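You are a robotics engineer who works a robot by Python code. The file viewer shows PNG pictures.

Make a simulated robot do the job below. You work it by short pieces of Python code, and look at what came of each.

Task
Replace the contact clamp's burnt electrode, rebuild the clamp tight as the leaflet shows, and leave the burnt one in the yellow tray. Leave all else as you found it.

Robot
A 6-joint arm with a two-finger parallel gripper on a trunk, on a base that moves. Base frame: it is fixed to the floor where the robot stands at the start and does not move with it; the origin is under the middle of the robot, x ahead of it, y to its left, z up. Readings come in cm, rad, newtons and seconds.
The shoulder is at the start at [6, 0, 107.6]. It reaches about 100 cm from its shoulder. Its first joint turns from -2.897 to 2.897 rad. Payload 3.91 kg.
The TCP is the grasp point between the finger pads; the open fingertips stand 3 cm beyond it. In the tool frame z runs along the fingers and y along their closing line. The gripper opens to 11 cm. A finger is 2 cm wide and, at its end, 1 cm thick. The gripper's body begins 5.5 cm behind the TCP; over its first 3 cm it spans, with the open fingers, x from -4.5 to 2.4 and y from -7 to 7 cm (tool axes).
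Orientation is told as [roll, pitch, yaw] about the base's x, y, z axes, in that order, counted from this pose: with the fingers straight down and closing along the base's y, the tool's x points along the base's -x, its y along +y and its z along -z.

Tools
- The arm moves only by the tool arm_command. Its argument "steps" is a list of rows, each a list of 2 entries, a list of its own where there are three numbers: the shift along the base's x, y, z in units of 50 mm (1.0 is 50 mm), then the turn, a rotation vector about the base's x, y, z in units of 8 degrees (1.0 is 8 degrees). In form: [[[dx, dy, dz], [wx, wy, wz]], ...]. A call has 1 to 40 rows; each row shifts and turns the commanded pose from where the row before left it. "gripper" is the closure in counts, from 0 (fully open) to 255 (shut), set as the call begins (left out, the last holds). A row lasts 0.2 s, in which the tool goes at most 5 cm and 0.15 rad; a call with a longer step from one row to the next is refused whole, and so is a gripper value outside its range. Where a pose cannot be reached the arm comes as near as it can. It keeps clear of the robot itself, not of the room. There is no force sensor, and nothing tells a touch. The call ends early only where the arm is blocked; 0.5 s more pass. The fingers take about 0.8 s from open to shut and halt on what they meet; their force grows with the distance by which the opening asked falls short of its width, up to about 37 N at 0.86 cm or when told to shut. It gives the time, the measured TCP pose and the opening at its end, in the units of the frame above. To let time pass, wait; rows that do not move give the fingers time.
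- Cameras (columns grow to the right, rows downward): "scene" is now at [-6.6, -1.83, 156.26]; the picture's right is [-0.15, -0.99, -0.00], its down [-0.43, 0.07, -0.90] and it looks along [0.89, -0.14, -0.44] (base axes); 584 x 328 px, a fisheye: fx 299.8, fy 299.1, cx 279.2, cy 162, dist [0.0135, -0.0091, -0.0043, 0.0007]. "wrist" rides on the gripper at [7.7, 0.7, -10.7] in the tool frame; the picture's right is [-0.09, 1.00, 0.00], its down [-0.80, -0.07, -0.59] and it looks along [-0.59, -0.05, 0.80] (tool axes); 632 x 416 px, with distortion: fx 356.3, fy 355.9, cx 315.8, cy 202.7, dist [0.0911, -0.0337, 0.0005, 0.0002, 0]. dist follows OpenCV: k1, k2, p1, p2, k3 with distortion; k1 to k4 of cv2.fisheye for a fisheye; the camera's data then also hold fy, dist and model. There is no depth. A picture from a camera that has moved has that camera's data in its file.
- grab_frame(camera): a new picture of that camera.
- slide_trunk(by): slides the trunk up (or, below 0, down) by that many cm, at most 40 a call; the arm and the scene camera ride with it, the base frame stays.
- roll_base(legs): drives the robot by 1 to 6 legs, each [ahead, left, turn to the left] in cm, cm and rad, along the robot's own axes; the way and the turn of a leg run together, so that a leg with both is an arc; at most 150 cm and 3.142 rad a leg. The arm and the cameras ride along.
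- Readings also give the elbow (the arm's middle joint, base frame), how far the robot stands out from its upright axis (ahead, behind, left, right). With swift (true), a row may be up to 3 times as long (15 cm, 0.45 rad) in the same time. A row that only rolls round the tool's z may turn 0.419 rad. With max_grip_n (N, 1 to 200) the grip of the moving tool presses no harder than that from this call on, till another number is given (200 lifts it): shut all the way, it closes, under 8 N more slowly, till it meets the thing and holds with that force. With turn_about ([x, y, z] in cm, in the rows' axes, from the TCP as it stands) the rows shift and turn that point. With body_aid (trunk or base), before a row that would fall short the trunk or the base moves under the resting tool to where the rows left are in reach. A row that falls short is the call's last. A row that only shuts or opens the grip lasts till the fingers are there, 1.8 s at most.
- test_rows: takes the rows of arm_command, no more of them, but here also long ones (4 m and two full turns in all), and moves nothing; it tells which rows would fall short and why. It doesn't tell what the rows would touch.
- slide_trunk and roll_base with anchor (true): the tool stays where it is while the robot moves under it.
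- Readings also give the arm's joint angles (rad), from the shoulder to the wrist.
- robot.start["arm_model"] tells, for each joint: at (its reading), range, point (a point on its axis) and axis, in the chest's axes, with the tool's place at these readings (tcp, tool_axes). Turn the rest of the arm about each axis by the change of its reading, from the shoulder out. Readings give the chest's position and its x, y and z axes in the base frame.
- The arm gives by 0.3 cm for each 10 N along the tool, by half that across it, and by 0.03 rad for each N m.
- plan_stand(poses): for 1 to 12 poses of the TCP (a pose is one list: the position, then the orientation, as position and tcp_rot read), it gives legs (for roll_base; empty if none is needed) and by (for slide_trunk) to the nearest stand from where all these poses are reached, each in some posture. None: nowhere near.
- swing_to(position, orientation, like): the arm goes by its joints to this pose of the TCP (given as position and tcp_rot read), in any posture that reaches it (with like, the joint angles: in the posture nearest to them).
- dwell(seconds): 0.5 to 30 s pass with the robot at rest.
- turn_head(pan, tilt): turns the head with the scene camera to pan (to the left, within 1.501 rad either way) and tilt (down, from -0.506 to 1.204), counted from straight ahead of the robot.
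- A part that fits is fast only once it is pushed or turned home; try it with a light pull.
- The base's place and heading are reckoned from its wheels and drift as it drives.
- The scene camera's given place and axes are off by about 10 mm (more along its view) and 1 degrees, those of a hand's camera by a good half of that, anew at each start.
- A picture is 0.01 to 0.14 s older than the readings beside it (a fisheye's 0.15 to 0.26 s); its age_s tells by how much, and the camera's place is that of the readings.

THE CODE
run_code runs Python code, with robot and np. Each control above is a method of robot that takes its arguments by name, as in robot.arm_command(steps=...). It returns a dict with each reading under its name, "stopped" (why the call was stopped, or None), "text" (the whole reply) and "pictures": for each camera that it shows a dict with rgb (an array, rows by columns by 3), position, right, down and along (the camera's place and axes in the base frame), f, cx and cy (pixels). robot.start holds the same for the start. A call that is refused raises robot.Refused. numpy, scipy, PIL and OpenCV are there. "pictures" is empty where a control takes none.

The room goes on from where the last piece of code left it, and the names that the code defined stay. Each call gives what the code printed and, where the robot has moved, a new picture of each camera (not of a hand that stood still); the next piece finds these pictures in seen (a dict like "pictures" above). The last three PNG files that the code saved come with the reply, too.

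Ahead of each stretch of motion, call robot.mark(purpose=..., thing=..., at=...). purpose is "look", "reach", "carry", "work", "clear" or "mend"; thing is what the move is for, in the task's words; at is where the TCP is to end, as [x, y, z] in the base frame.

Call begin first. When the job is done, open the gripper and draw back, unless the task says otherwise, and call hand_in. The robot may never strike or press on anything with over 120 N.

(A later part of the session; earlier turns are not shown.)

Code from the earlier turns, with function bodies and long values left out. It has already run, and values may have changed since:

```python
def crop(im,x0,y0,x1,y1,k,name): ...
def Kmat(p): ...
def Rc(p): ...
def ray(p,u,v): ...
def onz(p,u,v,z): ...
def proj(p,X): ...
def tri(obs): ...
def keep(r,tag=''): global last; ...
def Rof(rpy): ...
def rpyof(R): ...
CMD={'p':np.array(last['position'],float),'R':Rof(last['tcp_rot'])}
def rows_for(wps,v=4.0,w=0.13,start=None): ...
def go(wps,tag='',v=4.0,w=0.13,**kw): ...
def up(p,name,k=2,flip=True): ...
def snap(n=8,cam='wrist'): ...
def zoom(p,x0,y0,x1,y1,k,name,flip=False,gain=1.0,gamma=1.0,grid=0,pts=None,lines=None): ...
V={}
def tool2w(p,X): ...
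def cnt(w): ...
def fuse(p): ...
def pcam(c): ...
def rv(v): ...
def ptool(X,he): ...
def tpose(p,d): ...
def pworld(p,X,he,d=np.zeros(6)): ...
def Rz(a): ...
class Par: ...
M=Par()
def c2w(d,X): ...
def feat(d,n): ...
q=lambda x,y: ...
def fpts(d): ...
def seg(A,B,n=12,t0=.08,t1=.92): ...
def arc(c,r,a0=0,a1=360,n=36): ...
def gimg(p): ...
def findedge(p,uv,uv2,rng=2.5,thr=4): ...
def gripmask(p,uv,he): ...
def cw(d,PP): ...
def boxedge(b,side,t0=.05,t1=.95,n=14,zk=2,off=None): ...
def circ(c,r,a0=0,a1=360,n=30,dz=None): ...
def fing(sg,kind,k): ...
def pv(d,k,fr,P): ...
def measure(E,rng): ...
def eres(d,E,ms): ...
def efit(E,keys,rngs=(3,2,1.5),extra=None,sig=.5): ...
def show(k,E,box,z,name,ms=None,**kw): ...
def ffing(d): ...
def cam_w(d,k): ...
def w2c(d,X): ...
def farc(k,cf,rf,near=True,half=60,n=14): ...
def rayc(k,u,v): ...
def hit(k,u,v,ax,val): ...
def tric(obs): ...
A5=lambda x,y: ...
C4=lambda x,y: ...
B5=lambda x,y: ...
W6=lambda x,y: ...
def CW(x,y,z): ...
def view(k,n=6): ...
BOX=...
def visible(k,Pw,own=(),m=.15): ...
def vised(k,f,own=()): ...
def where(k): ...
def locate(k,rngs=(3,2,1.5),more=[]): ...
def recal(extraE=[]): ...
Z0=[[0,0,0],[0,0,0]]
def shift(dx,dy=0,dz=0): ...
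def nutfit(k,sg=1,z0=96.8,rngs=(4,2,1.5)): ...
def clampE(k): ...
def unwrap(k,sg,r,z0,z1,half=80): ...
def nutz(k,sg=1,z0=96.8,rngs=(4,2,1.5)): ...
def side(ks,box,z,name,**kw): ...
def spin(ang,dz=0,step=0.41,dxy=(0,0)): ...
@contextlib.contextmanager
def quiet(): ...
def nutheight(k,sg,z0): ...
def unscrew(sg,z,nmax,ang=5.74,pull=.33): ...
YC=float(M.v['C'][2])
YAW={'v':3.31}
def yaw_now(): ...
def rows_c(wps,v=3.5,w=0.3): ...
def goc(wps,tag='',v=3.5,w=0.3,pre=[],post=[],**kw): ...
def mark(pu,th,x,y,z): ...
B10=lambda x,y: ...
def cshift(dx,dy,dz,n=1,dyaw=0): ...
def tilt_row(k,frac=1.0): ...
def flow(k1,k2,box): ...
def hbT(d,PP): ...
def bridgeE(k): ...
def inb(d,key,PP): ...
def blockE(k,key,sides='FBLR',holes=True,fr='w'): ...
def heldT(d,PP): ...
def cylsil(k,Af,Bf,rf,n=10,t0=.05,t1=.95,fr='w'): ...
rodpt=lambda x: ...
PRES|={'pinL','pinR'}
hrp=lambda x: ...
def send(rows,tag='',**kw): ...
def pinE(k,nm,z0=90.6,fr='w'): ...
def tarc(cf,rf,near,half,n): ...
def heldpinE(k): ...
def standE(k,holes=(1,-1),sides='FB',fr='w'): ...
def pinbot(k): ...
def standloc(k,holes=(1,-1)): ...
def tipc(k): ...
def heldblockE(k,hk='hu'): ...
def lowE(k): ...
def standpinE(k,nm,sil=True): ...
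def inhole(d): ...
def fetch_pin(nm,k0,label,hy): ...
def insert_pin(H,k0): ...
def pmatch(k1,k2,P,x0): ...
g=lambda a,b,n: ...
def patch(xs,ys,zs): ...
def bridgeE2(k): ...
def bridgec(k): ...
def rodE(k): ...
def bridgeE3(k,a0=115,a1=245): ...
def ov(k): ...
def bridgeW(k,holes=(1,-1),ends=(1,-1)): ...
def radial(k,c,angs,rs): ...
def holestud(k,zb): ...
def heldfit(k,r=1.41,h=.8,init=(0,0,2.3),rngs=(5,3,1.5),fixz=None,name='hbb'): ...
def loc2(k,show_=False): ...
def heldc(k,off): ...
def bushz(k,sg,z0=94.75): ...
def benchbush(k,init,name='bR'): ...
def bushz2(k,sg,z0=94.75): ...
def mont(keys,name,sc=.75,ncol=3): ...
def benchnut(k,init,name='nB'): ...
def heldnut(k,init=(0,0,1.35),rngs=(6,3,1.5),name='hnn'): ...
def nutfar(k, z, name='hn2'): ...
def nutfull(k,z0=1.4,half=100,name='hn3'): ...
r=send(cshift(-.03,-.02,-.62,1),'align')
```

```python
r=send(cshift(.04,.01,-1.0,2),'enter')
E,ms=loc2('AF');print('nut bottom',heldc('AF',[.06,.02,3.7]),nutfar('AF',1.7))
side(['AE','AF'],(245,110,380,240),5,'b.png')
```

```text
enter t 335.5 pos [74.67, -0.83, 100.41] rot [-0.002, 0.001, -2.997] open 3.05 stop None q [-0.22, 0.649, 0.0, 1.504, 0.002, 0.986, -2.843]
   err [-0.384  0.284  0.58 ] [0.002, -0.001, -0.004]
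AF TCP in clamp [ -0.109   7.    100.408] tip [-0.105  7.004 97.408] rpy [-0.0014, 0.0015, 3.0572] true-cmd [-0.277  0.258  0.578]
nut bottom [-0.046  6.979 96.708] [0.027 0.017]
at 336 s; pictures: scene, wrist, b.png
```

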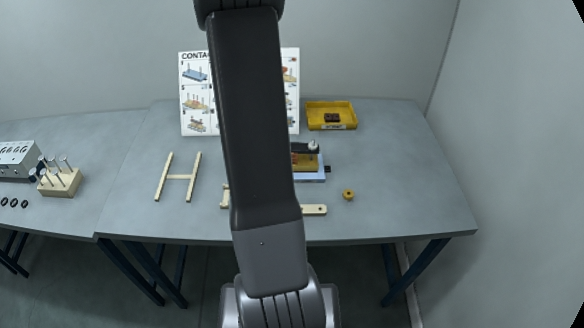

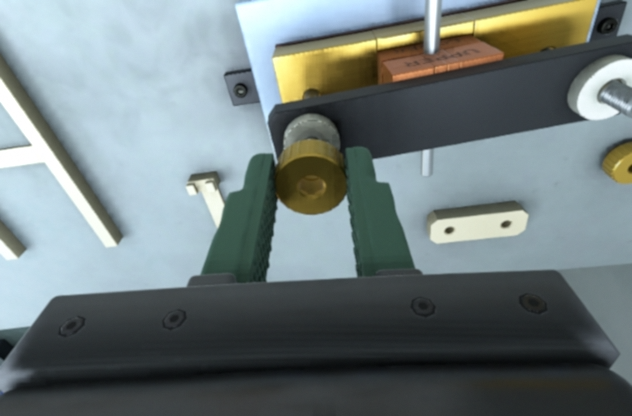

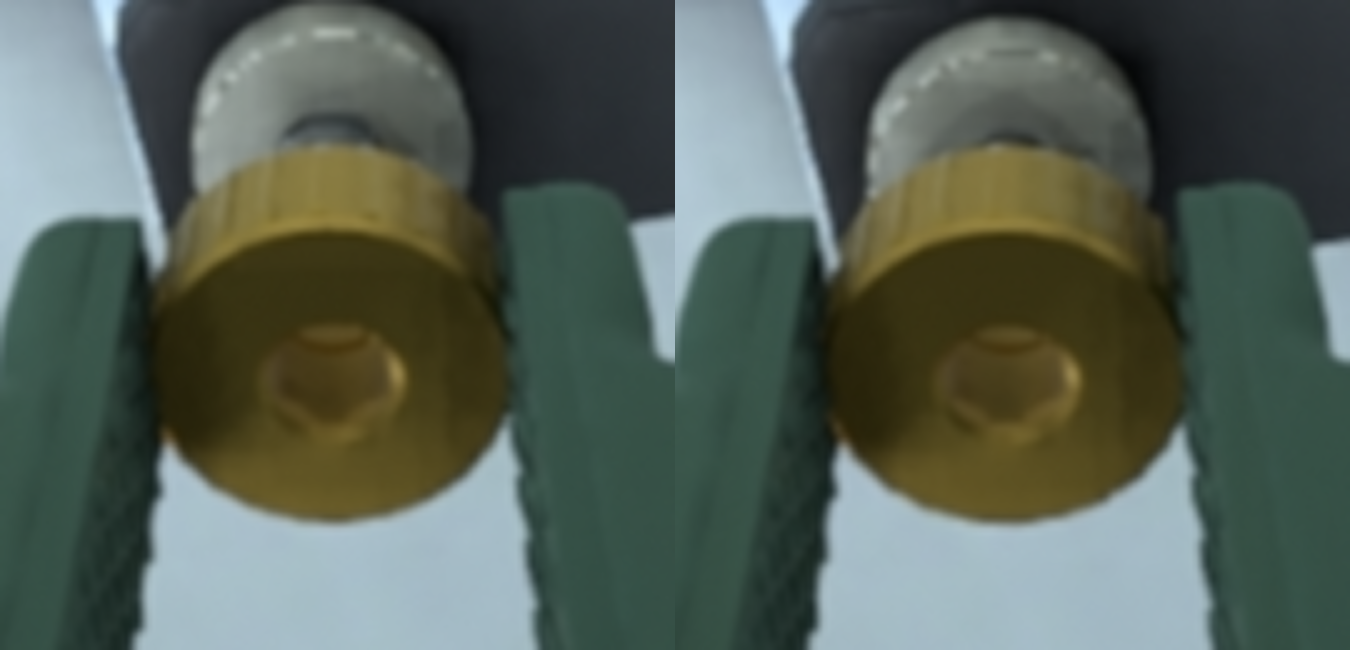

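```python
r=send(cshift(0.03,0,.65,1)+cshift(.13,.02,0,1),'ease')
E,ms=loc2('AG');print('nut bottom',heldc('AG',[-.07,.01,3.82]),nutfar('AG',1.82))
side(['AF','AG'],(245,110,380,240),5,'b.png')
```

```text
ease t 336.3 pos [75.06, -0.7, 100.25] rot [0.0, -0.002, -2.998] open 3.05 stop None q [-0.22, 0.653, 0.0, 1.499, 0.0, 0.993, -2.841]
   err [-0.145  0.358 -0.23 ] [-0.0, 0.002, -0.005]
AG TCP in clamp [  0.132   7.022 100.138] tip [ 0.118  7.024 97.138] rpy [-0.0001, -0.0045, 3.0564] true-cmd [-0.199  0.279 -0.342]
nut bottom [ 0.044  7.02  96.318] [-0.071  0.011]
at 336 s; pictures: scene, wrist, b.png
```

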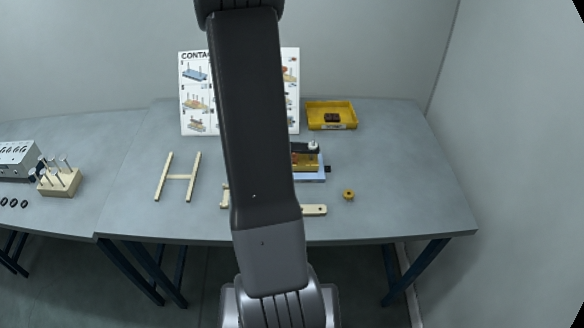

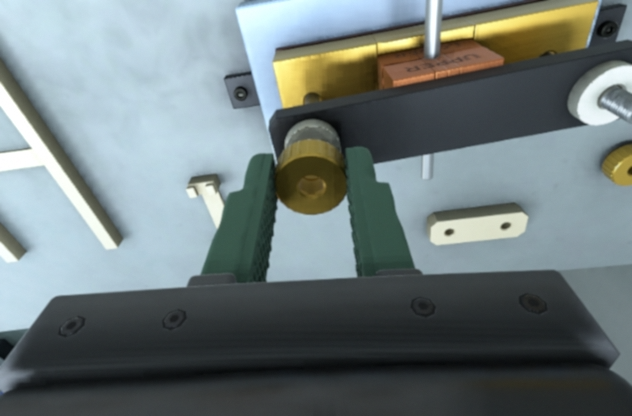

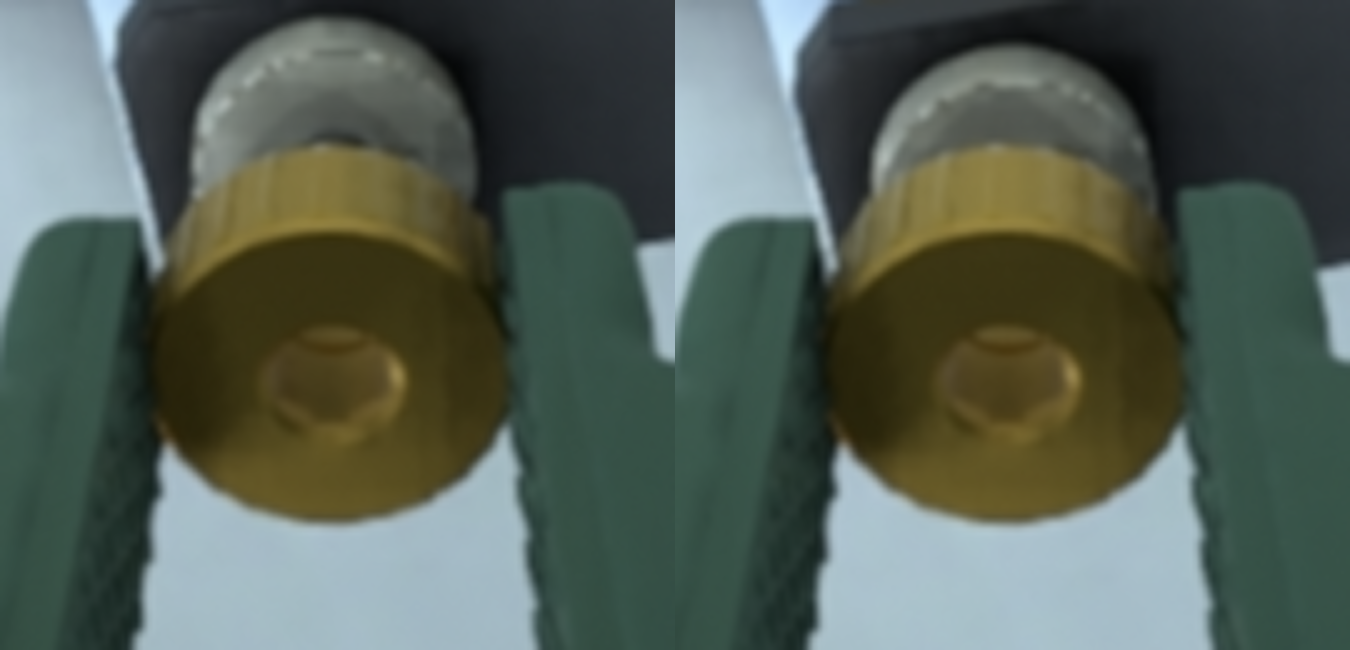

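```python
r=send(cshift(-.02,0,-1.35,3),'to thread')
E,ms=loc2('AH');print('nut top',heldc('AH',[-.07,.01,1.82]),nutfar('AH',1.82))
side(['AG','AH','h'],(245,110,380,240),4,'b.png')
```

```text
to thread t 337.1 pos [75.13, -0.88, 99.2] rot [0.0, 0.0, -2.998] open 3.05 stop None q [-0.22, 0.67, 0.0, 1.508, 0.002, 0.965, -2.841]
   err [-0.056  0.182  0.07 ] [-0.0, 0.0, -0.005]
AH TCP in clamp [ 0.131  7.013 99.194] tip [ 0.128  7.015 96.194] rpy [-0.0004, -0.001, 3.0568] true-cmd [-0.178  0.275  0.064]
nut top [ 0.059  7.01  97.374] [-0.059  0.01 ]
at 337 s; pictures: scene, wrist, b.png
```

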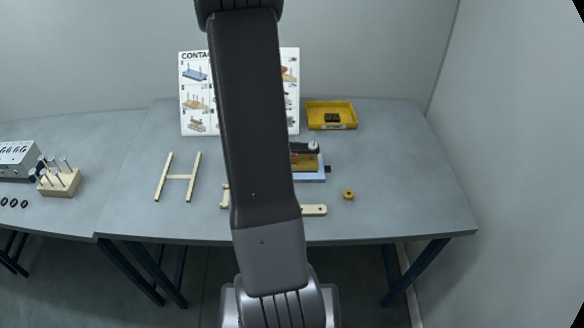

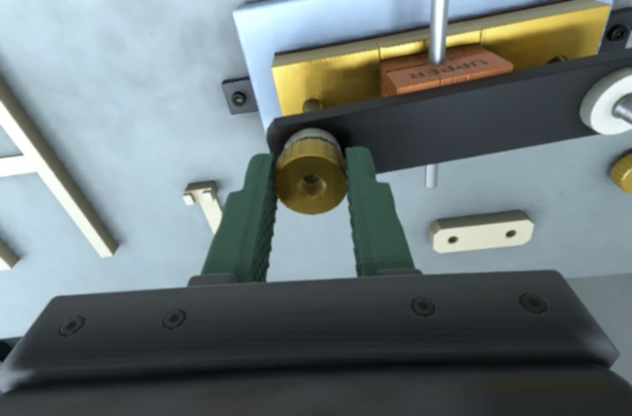

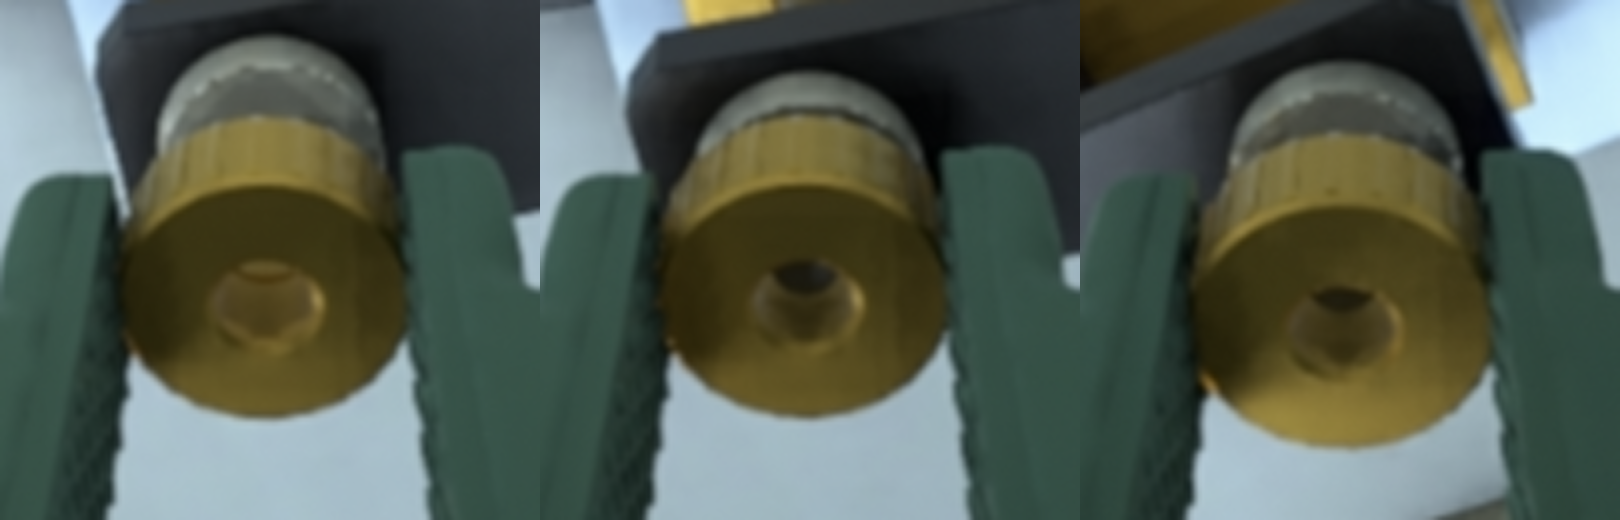

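```python
def stroke_rows(ang,dz,off=(0,0),step=0.41):
    n=int(np.ceil(abs(ang)/step-1e-9));R=CMD['R'].copy();o=R@np.array([off[0],off[1],0]);rows=[]
    for i in range(n):
        o2=Rz(ang/n)@o;d=(o-o2)+[0,0,dz/n];o=o2
        rows.append([list(d/5),[0,0,ang/n/np.radians(8)]])
    return rows
mark('work','left thumb nut',0,7,99.0)
r=send(stroke_rows(-5.7,-.18,(-.07,0)),'screw 1');YAW['v']+=-5.7
E,ms=loc2('AI');print('nut top',heldc('AI',[-.07,.01,1.82]),nutfar('AI',1.82))
side(['AH','AI'],(245,110,380,240),5,'b.png')
```

```text
screw 1 t 340.4 pos [74.97, -0.78, 99.15] rot [-0.001, -0.001, -2.414] open 3.05 stop None q [-0.222, 0.672, 0.0, 1.508, 0.002, 0.963, 2.859]
   err [-0.199  0.246  0.2  ] [0.0, 0.001, -0.004]
AI TCP in clamp [ 0.135  7.028 99.129] tip [ 0.128  7.033 96.129] rpy [-0.0027, -0.0012, -2.6449] true-cmd [-0.161  0.253  0.179]
nut top [ 0.074  6.989 97.309] [-0.062  0.014]
at 340 s; pictures: scene, wrist, b.png
```

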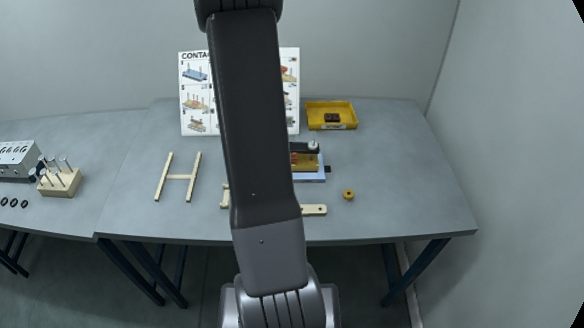

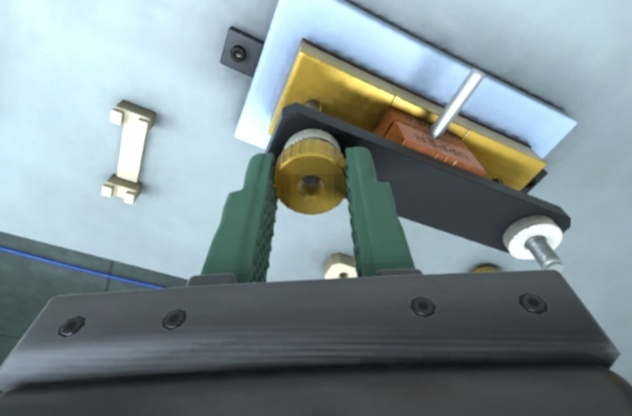

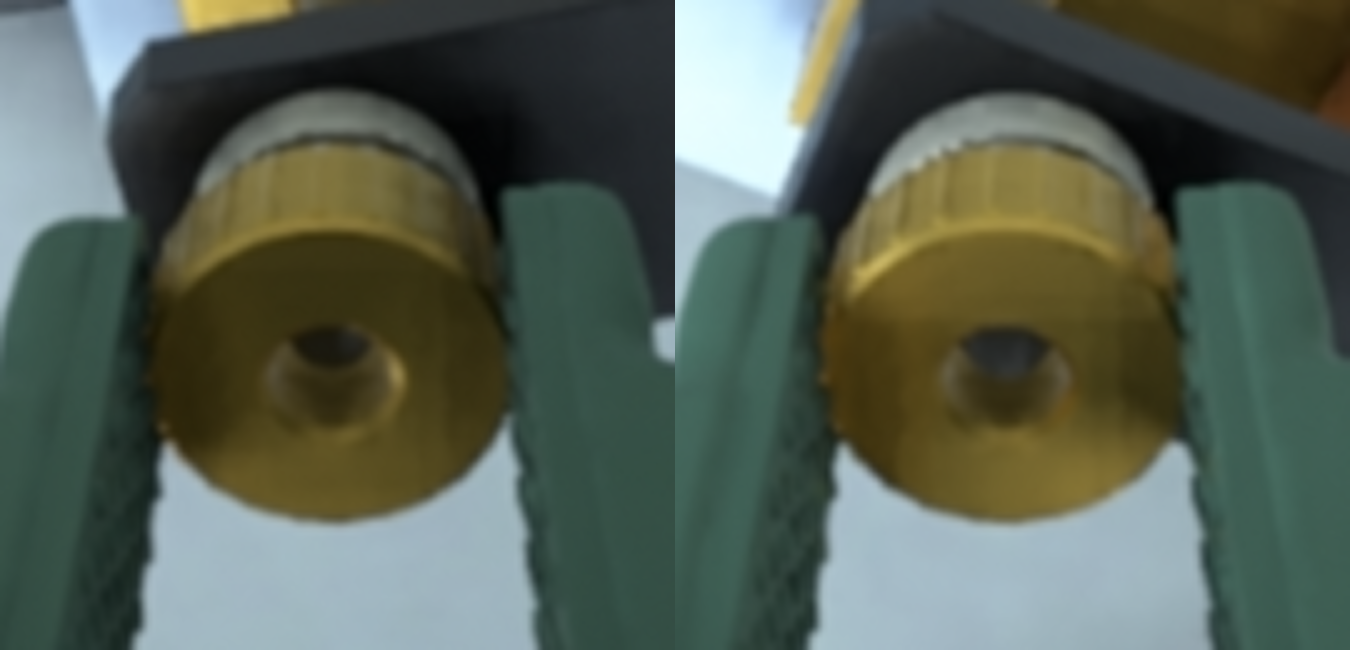

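```python
def windback(ang,dxyz=(0,0,0),w=4.4):
    v=Rz(YC)@np.array(dxyz,float)
    r=send([Z0]+spin(ang,v[2],dxy=(v[0],v[1])),'wind back',gripper=cnt(w));YAW['v']+=ang;return r
r=windback(5.7,(-.08,-.02,-.15))
E,ms=loc2('AJ');En,ms=nutz('AJ',1,97.2);show('AJ',En,(245,110,380,240),5,'a.png',ms)
```

```text
wind back t 344.3 pos [74.92, -0.71, 98.69] rot [-0.001, 0.003, -2.999] open 4.45 stop None q [-0.223, 0.674, 0.0, 1.52, -0.002, 0.942, -2.836]
   err [-0.175  0.354 -0.11 ] [0.001, -0.003, -0.006]
AJ TCP in clamp [ 0.034  7.051 98.667] tip [ 0.041  7.047 95.667] rpy [0.0012, 0.0025, 3.0555] true-cmd [-0.191  0.291 -0.133]
n 35 med 0.18 rms 0.24
   nz 97.2071 +- 0.009
   nz2 95.9592 +- 0.018
at 344 s; pictures: scene, wrist, a.png
```

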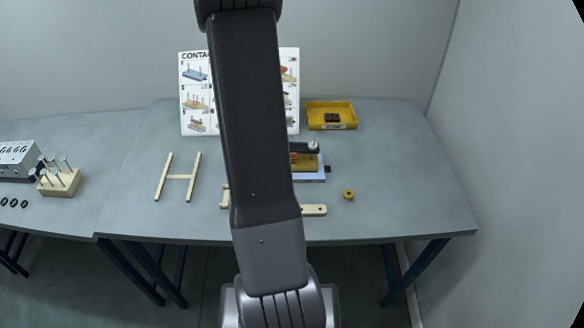

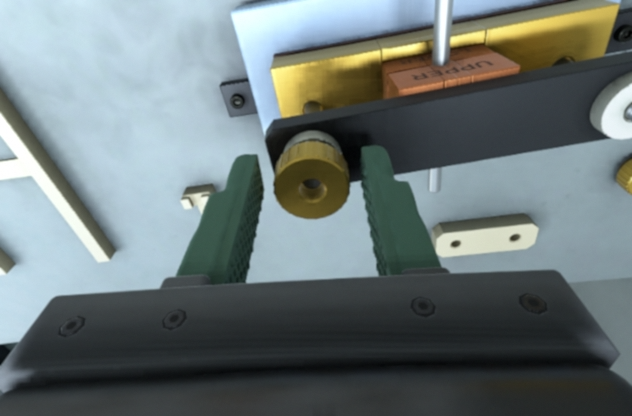

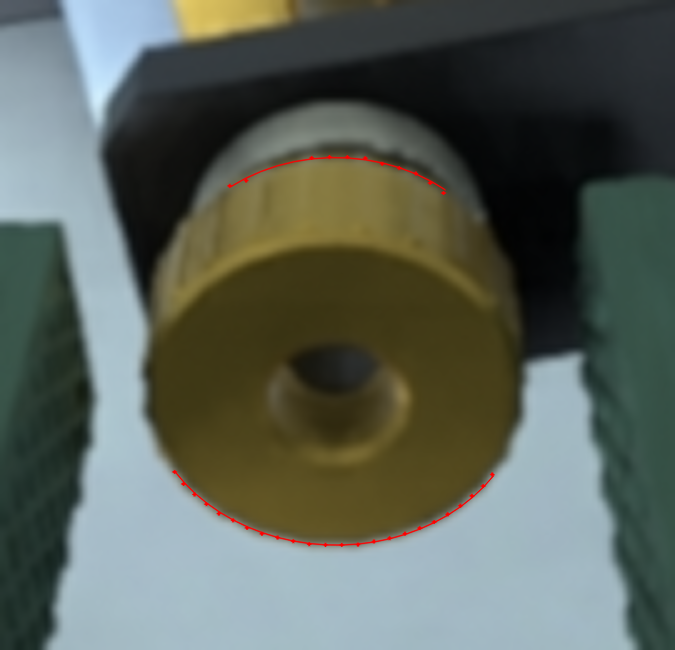

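```python
NH={1:[97.207],-1:[]}
def cycle(sg,k,ang=5.7,dz=-.137):
    r=send([Z0],'grip',gripper=255)
    r=send(stroke_rows(-ang,dz),'screw');YAW['v']+=-ang
    with quiet():
        view(k,4);locate(k);nutz(k,sg,z0=NH[sg][-1]-.13,rngs=(4,2,1.5))
    z1=float(M.v['nz']);t=tipc(k)
    try: zo=bushz2(k,-sg,94.6)[0] if ('nutR' if sg==1 else 'nutL')+'x' not in PRES else None
    except Exception as e: zo=None
    print('  end of stroke: nut top',round(z1,3),'tip',t.round(2),'other bushing',zo);NH[sg].append(z1)
    return r
def back(sg,k,ang=5.7,dxyz=(0,0,0)):
    r=windback(ang,dxyz)
    with quiet():
        view(k,4);locate(k);nutz(k,sg,z0=NH[sg][-1],rngs=(4,2,1.5))
    print('  wound back: nut top',round(float(M.v['nz']),3),'tip',tipc(k).round(2));return r
cycle(1,'AK');back(1,'AL',dxyz=(-.02,-.02,0))
cycle(1,'AM');back(1,'AN')
side(['AJ','AL','AN'],(245,110,380,240),4,'b.png')
```

```text
grip t 345.2 pos [74.88, -0.75, 98.65] rot [0.002, 0.001, -2.996] open 3.06 stop None q [-0.223, 0.675, 0.0, 1.522, -0.002, 0.944, -2.838]
   err [-0.215  0.314 -0.15 ] [-0.002, -0.001, -0.003]
screw t 348.6 pos [74.82, -0.84, 98.55] rot [0.003, 0.0, -2.421] open 3.06 stop None q [-0.222, 0.675, 0.0, 1.524, -0.002, 0.939, 2.868]
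   err [-0.275  0.224 -0.113] [-0.002, -0.002, -0.011]
  end of stroke: nut top 97.07 tip [-0.01  6.96 95.49] other bushing 94.67034044582427
wind back t 352.5 pos [74.76, -0.75, 98.4] rot [0.002, 0.0, -2.997] open 4.41 stop None q [-0.223, 0.677, 0.0, 1.524, -0.002, 0.942, -2.836]
   err [-0.32   0.338 -0.263] [-0.002, -0.0, -0.004]
  wound back: nut top 97.054 tip [-0.11  7.09 95.46]
grip t 353.5 pos [74.77, -0.81, 98.58] rot [0.004, -0.002, -2.997] open 3.06 stop None q [-0.223, 0.675, 0.0, 1.522, -0.002, 0.946, -2.838]
   err [-0.31   0.278 -0.083] [-0.004, 0.001, -0.004]
screw t 356.8 pos [74.88, -0.83, 98.36] rot [0.001, 0.0, -2.422] open 3.06 stop None q [-0.222, 0.677, 0.0, 1.525, -0.002, 0.939, 2.868]
   err [-0.2    0.258 -0.166] [-0.001, -0.001, -0.012]
  end of stroke: nut top 96.907 tip [-0.06  6.95 95.36] other bushing 94.75741661930293
wind back t 360.7 pos [74.77, -0.67, 98.32] rot [0.002, -0.001, -2.994] open 4.43 stop None q [-0.225, 0.679, 0.0, 1.522, 0.0, 0.941, -2.838]
   err [-0.31   0.418 -0.206] [-0.002, 0.001, -0.001]
  wound back: nut top 96.912 tip [-0.1   7.16 95.36]
at 361 s; pictures: scene, wrist, b.png
```

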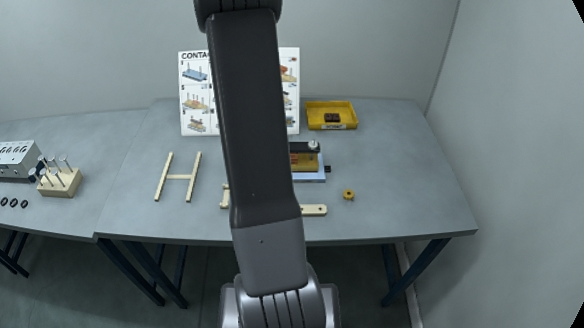

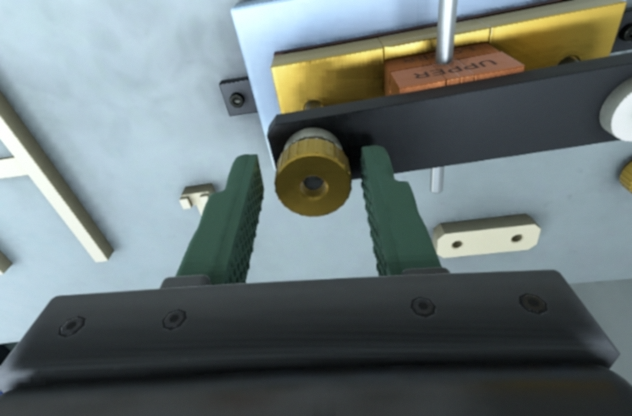

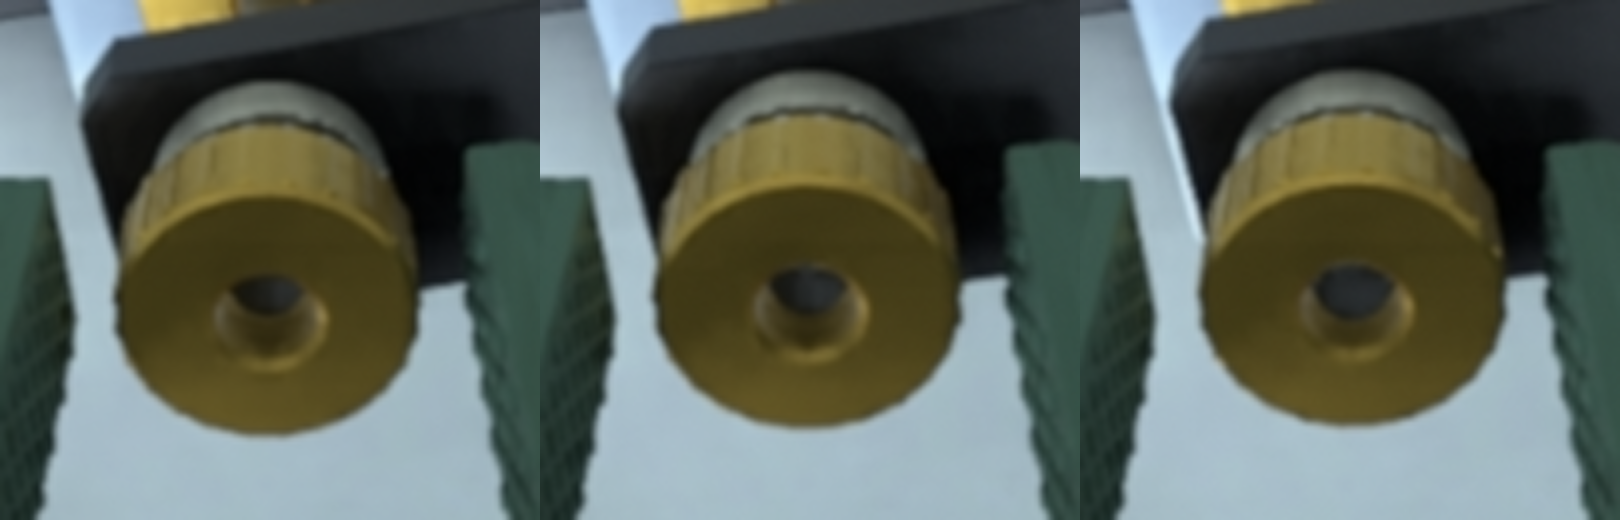

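```python
r=send(cshift(.06,-.05,0,1),'centre')
r=cycle(1,'AO')
side(['AM','AO','e'],(245,110,380,240),4,'b.png')
```

```text
centre t 361.2 pos [74.96, -0.67, 98.43] rot [0.0, -0.002, -3.0] open 4.43 stop None q [-0.222, 0.681, 0.0, 1.518, 0.0, 0.942, -2.838]
   err [-0.19   0.453 -0.096] [-0.0, 0.002, -0.007]
grip t 362.2 pos [74.93, -0.7, 98.47] rot [0.002, -0.004, -3.0] open 3.11 stop None q [-0.222, 0.681, 0.0, 1.518, -0.002, 0.946, -2.836]
   err [-0.22   0.423 -0.056] [-0.003, 0.004, -0.007]
screw t 365.4 pos [74.83, -0.75, 98.38] rot [0.002, 0.0, -2.417] open 3.1 stop None q [-0.222, 0.681, 0.0, 1.522, -0.002, 0.937, 2.864]
   err [-0.32   0.373 -0.009] [-0.001, -0.001, -0.007]
  end of stroke: nut top 96.774 tip [ 0.    6.99 95.3 ] other bushing 94.83924601472086
at 365 s; pictures: scene, wrist, b.png
```

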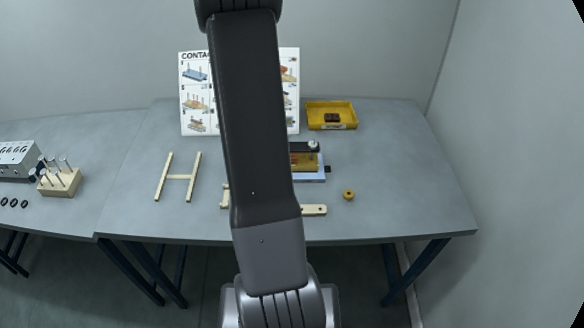

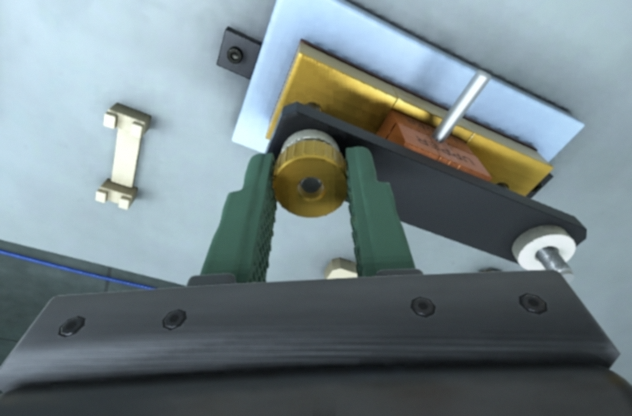

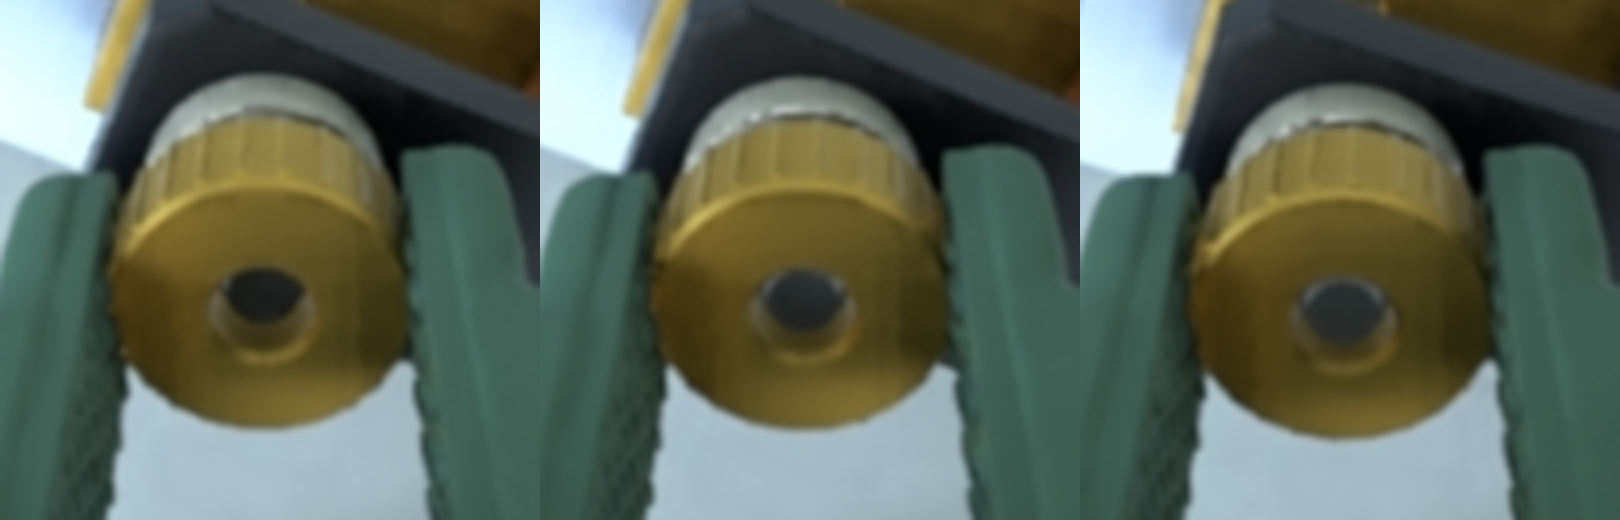

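```python
mark('clear','left thumb nut',0,7,101)
r=send([Z0],'release',gripper=cnt(4.6))
mark('reach','right thumb nut',-11,-17.05,87.6)
r=goc([(0,7,101.2,None,1.6),(-5,-4,101,-1.3),(-10.3,-15.5,94,-.2),(-11,-17.0,90.9,0,2.0)],'to nutR',w=.148)
view('BA');where('BA')
E,ms=benchnut('BA',[-11,-17.05,85.8]);show('BA',E,(260,90,370,200),6,'a.png',ms)
M.add('nB',[-11,-17.05,85.9])
E=[(k,'w',lambda d:cw(d,arc(d['nB'],float(d['rn']),-80,80,24))) for k in ['BA','Y']]
ms=efit(E,['nB'],(5,3,1.5))
```

```text
release t 366.3 pos [74.85, -0.84, 98.24] rot [0.0, -0.001, -2.417] open 4.65 stop None q [-0.223, 0.681, 0.0, 1.522, -0.002, 0.937, 2.866]
   err [-0.3    0.283 -0.149] [-0.001, 0.001, -0.007]
to nutR t 371.3 pos [69.36, -26.81, 90.87] rot [0.003, 0.004, 0.221] open 4.65 stop None q [0.319, 0.724, 0.0, 1.765, 0.002, 0.658, -0.319]
   err [-0.327  0.145 -0.18 ] [0.002, 0.005, -0.009]
   in clamp frame [-11.294 -17.039  90.87 ]
BA TCP in clamp [-11.273 -17.015  90.832] tip [-11.285 -17.005  87.832] rpy [0.0034, 0.0039, -0.008] true-cmd [-0.312  0.173 -0.218]
n 40 med 0.11 rms 0.2
   nB [-10.9142, -17.2276, 85.5937] +- [0.024, 0.009, 0.044]
n 48 med 0.3 rms 0.45
   nB [-11.207, -17.237, 86.0509] +- [0.035, 0.01, 0.041]
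at 371 s; pictures: scene, wrist, a.png
```

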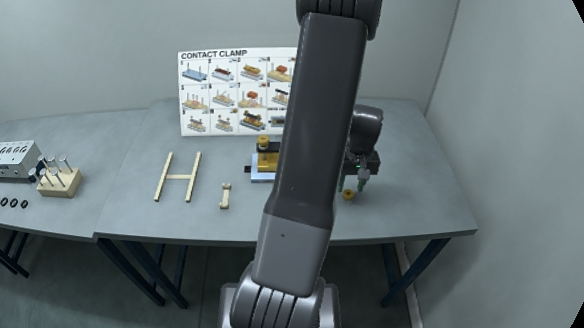

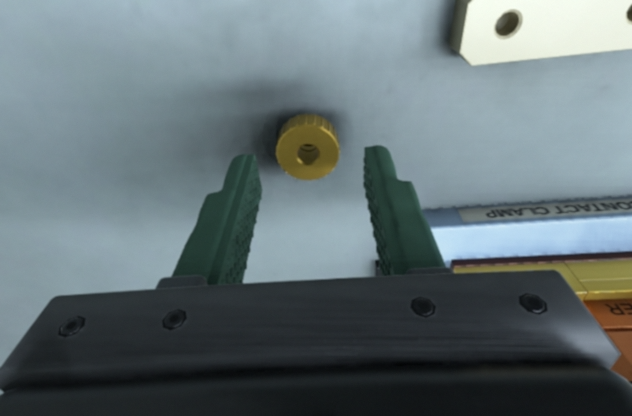

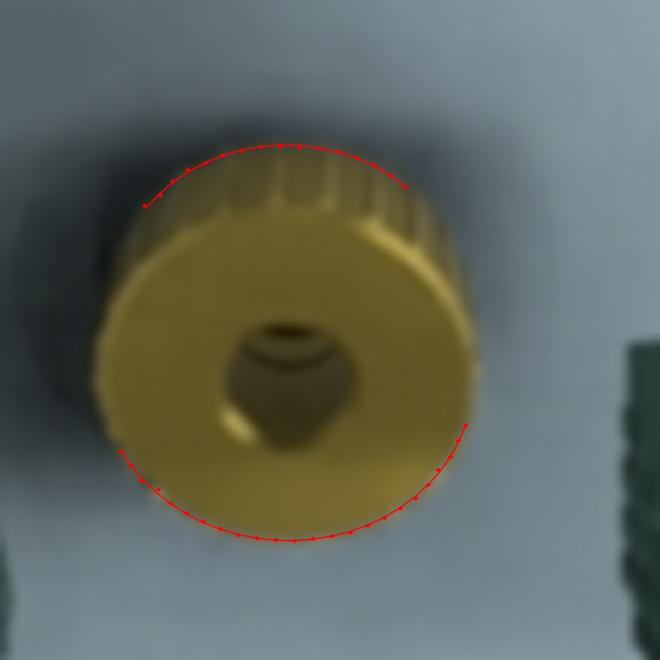

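```python
r=send(cshift(.17,-.2,-3.45,3),'nutR in')
view('BB');where('BB')
a,s,E,ms=nutfull('BB',1.6);print(a,s,nutfar('BB',a[2]),nutfull('AB',1.6)[0])
M.add('nB',[-11.1,-17.2,85.9])
E=[(k,'w',lambda d:cw(d,arc(d['nB'],float(d['rn']),-80,80,24))) for k in ['BA','BB','Y']]
ms=efit(E,['nB'],(5,3,1.5))
side(['AB','BB'],(245,120,380,240),5,'b.png',grid=10)
```

```text
nutR in t 372.4 pos [69.49, -26.94, 87.57] rot [0.003, 0.005, 0.221] open 4.65 stop None q [0.321, 0.803, 0.0, 1.765, 0.002, 0.578, -0.321]
   err [-0.408  0.171 -0.03 ] [0.002, 0.006, -0.009]
BB TCP in clamp [-11.147 -17.191  87.613] tip [-11.157 -17.181  84.613] rpy [0.0032, 0.0036, -0.0096] true-cmd [-0.36   0.187  0.013]
[-0.185 -0.031  1.691] [0.044 0.007 0.052] [-0.185 -0.032] [-0.02   0.043  1.737]
n 63 med 0.43 rms 0.65
   nB [-11.2186, -17.2258, 86.0744] +- [0.034, 0.009, 0.041]
at 372 s; pictures: scene, wrist, b.png
```

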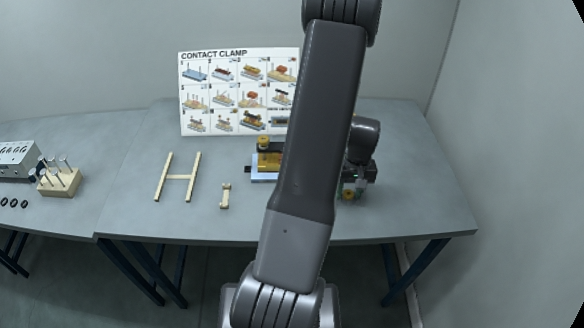

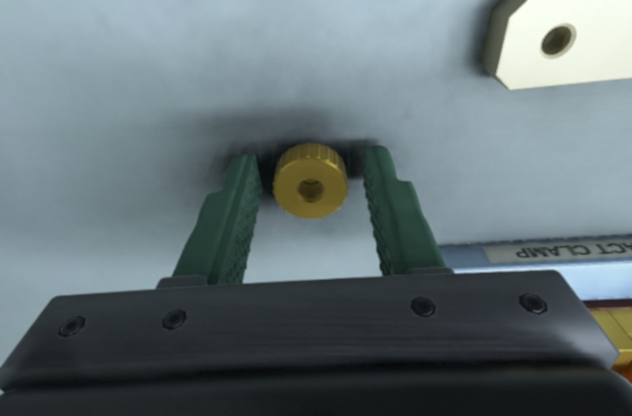

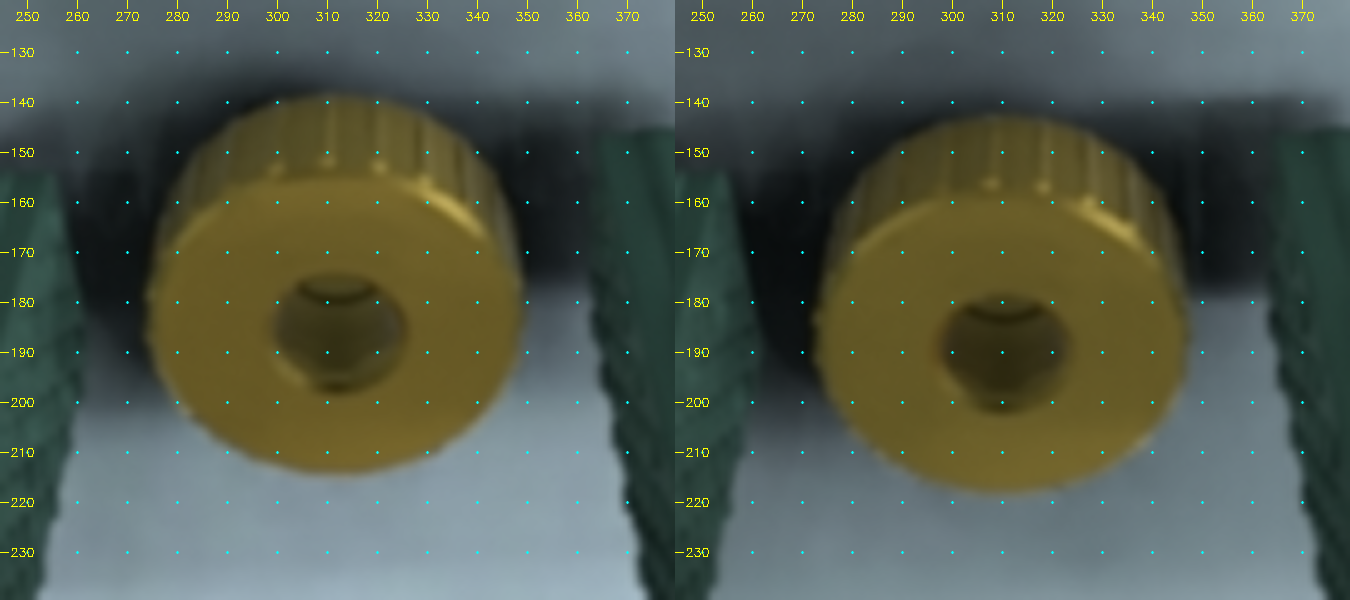

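```python
r=send(cshift(.15,-.02,-.08,1),'centre')
view('BC',4);a,s,E,ms=nutfull('BC',1.6);print('before grip',a,s);zpre=r['position'][2]
r=send([Z0],'grip',gripper=255)
view('BD',4);DEP=a[2]+(r['position'][2]-zpre);print('depth',DEP,nutfar('BD',DEP))
if 2.9<r['opening']<3.2:
    mark('carry','right thumb nut',0,-7,99.0)
    r=goc([(-10.9,-17.1,92,0.1,2.5),(-8.5,-14.5,98,.85),(-4.3,-10.5,101.8,1.85),(0.15,-7.0,101.15,2.78,2.5)],'over studR',w=.148)
    PRES.add('nutRx')
    E,ms=loc2('BE');show('BE',E,(0,0,480,260),2,'a.png',ms)
    o=nutfar('BE',DEP);print(o,'nut bottom',heldc('BE',[o[0],o[1],DEP+2]))
    side(['BD','BE','AD'],(245,110,380,240),4,'b.png')
```

```text
centre t 372.8 pos [69.58, -27.06, 87.44] rot [0.003, 0.005, 0.221] open 4.65 stop None q [0.321, 0.806, 0.0, 1.759, 0.002, 0.579, -0.321]
   err [-0.469  0.036 -0.08 ] [0.002, 0.006, -0.009]
before grip [-0.035  0.03   1.665] [0.047 0.007 0.056]
grip t 374.1 pos [69.54, -27.04, 87.42] rot [-0.003, 0.002, 0.22] open 3.03 stop None q [0.319, 0.805, 0.0, 1.766, -0.007, 0.569, -0.311]
   err [-0.509  0.056 -0.1  ] [-0.003, 0.001, -0.01]
depth 1.645000000000004 [-0.048 -0.009]
over studR t 378.9 pos [78.08, -14.6, 101.02] rot [0.003, -0.001, 3.006] open 3.03 stop None q [0.063, 0.649, 0.0, 1.475, 0.0, 1.018, -2.843]
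   err [-0.187  0.078 -0.28 ] [-0.003, 0.001, -0.004]
   in clamp frame [ -0.023  -7.136 101.02 ]
BE TCP in clamp [ -0.087  -7.15  101.086] tip [-0.1   -7.152 98.086] rpy [0.0022, -0.0037, 2.7762] true-cmd [-0.247  0.05  -0.214]
[-0.068  0.007] nut bottom [-0.169 -7.135 97.441]
at 379 s; pictures: scene, wrist, a.png, b.png
```

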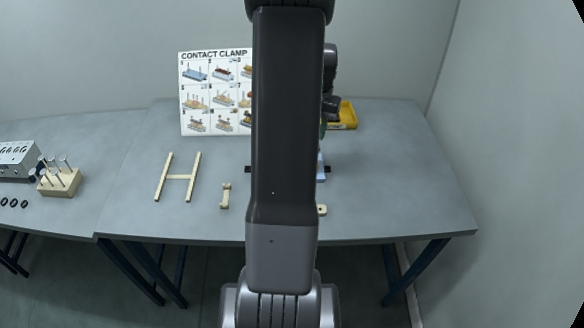

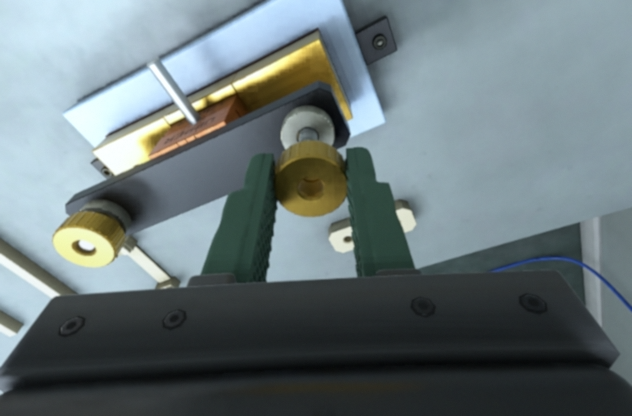

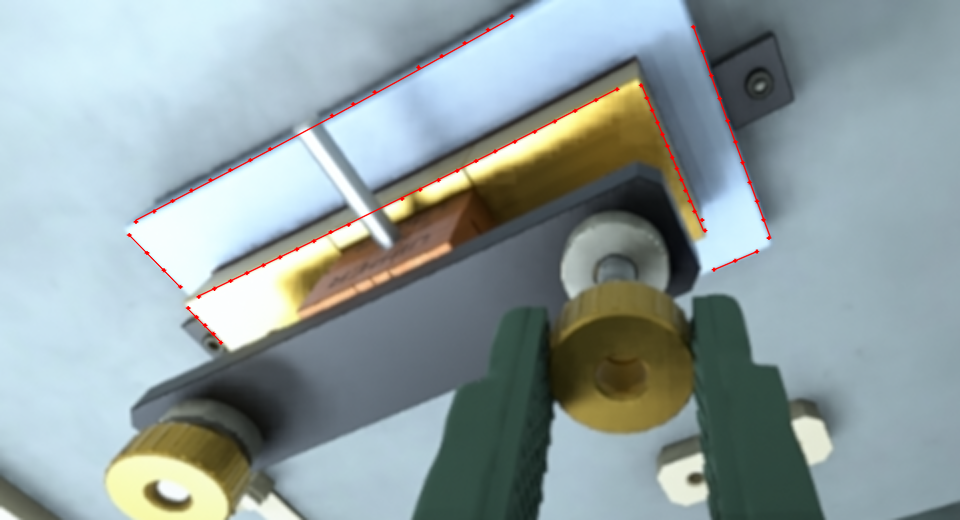

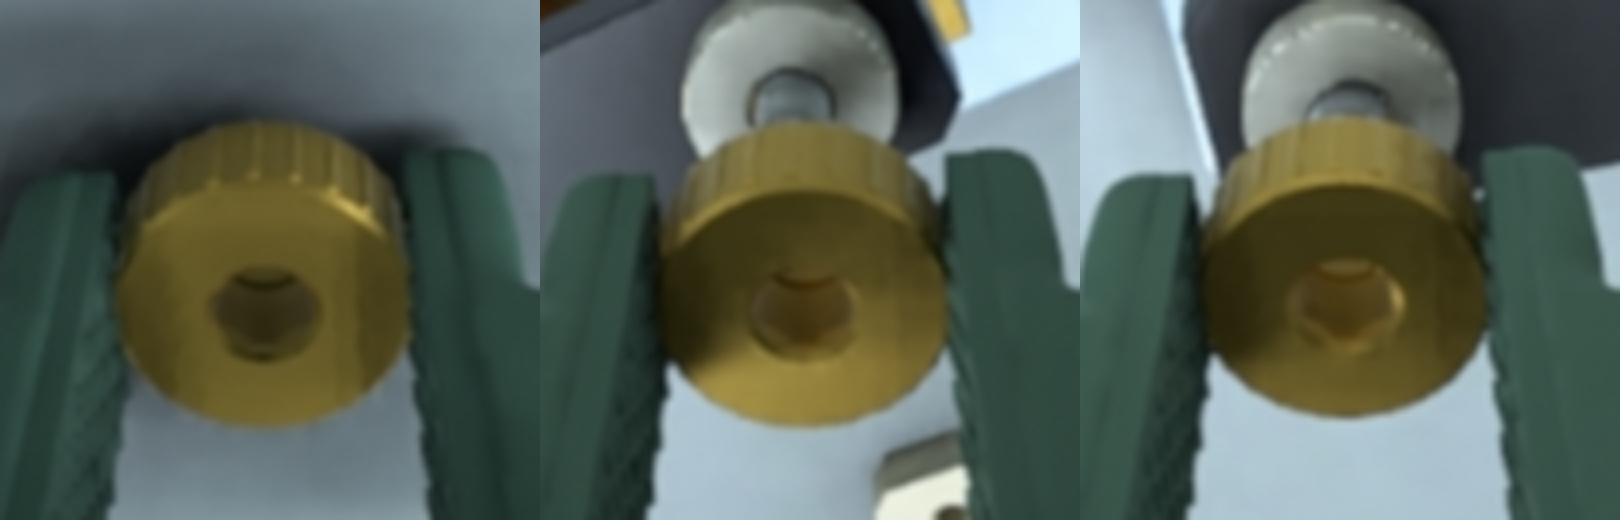

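```python
r=send(cshift(.21,.12,-.5,1),'align')
E,ms=loc2('BF');print('nut bottom',heldc('BF',[-.068,.005,DEP+2]))
```

```text
align t 379.6 pos [78.03, -14.43, 100.53] rot [0.0, -0.002, 3.001] open 3.03 stop None q [0.058, 0.658, 0.0, 1.478, 0.0, 1.005, -2.836]
   err [-0.414  0.084 -0.27 ] [0.0, 0.002, -0.009]
BF TCP in clamp [  0.001  -6.984 100.582] tip [-0.008 -6.983 97.582] rpy [0.0008, -0.003, 2.7729] true-cmd [-0.376  0.067 -0.218]
nut bottom [-0.076 -6.962 96.937]
at 380 s; pictures: scene, wrist
```

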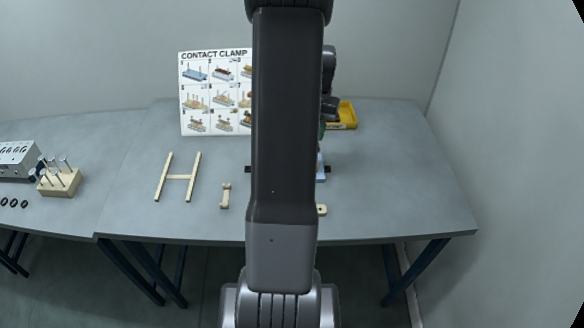

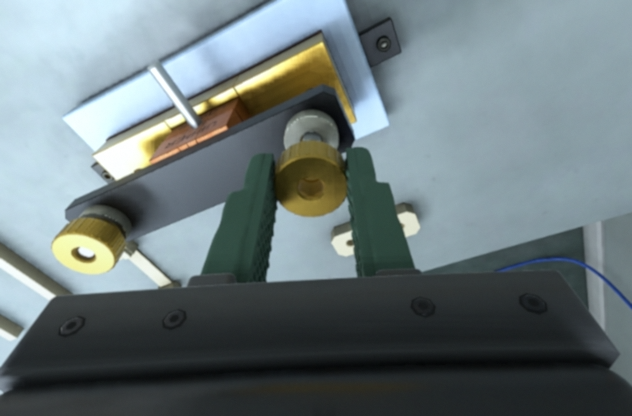

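```python
r=send(cshift(.10,-.03,-.15,1)+cshift(0,0,-.6,1),'enter')
E,ms=loc2('BG');print('nut bottom',heldc('BG',[-.068,.005,DEP+2]),nutfar('BG',DEP))
```

```text
enter t 380.3 pos [78.09, -14.45, 100.01] rot [0.004, -0.003, 3.003] open 3.03 stop None q [0.056, 0.67, 0.0, 1.478, -0.003, 0.995, -2.833]
   err [-0.459  0.07  -0.04 ] [-0.004, 0.004, -0.007]
BG TCP in clamp [  0.15   -6.956 100.033] tip [ 0.14  -6.956 97.033] rpy [0.0013, -0.003, 2.7718] true-cmd [-0.341  0.135 -0.017]
nut bottom [ 0.073 -6.936 96.388] [-0.068  0.005]
at 380 s; pictures: scene, wrist
```

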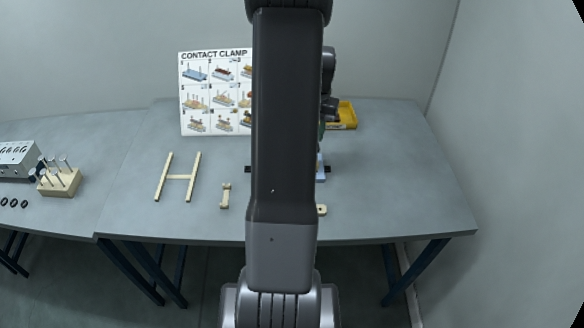

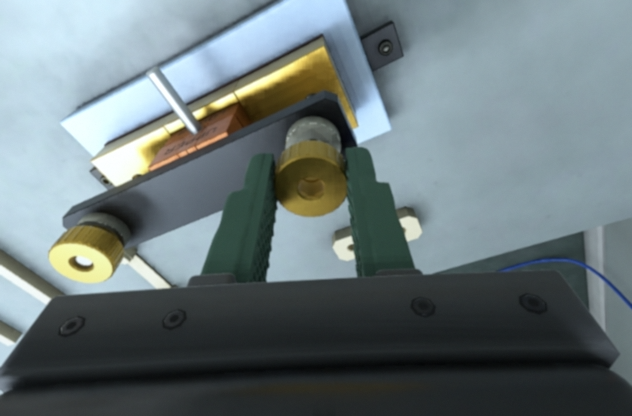

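```python
r=send(cshift(-.04,-.05,-.5,2),'down')
E,ms=loc2('BH');print('nut top',heldc('BH',[-.068,.005,DEP]),nutfar('BH',DEP))
if r['position'][2]-CMD['p'][2]<0.12:
    r=send(cshift(0,0,98.93-CMD['p'][2],2),'to thread')
    E,ms=loc2('BI');print('nut top',heldc('BI',[-.068,.005,DEP]),nutfar('BI',DEP))
    side(['BH','BI','AH'],(245,110,380,240),4,'b.png')
```

```text
down t 381.0 pos [78.25, -14.34, 99.49] rot [0.003, -0.006, 3.001] open 3.03 stop None q [0.059, 0.681, 0.0, 1.48, 0.0, 0.986, -2.836]
   err [-0.271  0.238 -0.06 ] [-0.002, 0.006, -0.009]
BH TCP in clamp [ 0.185 -7.025 99.468] tip [ 0.161 -7.025 96.468] rpy [0.0029, -0.0073, 2.7726] true-cmd [-0.264  0.133 -0.082]
nut top [ 0.106 -7.005 97.823] [-0.068  0.006]
to thread t 381.5 pos [78.15, -14.43, 98.97] rot [0.004, -0.006, 3.001] open 3.03 stop None q [0.059, 0.688, 0.0, 1.484, -0.002, 0.976, -2.836]
   err [-0.371  0.148  0.04 ] [-0.003, 0.006, -0.009]
BI TCP in clamp [ 0.115 -7.043 99.009] tip [ 0.091 -7.045 96.01 ] rpy [0.0037, -0.0071, 2.7721] true-cmd [-0.328  0.1    0.079]
nut top [ 0.037 -7.024 97.365] [-0.064  0.009]
at 382 s; pictures: scene, wrist, b.png
```

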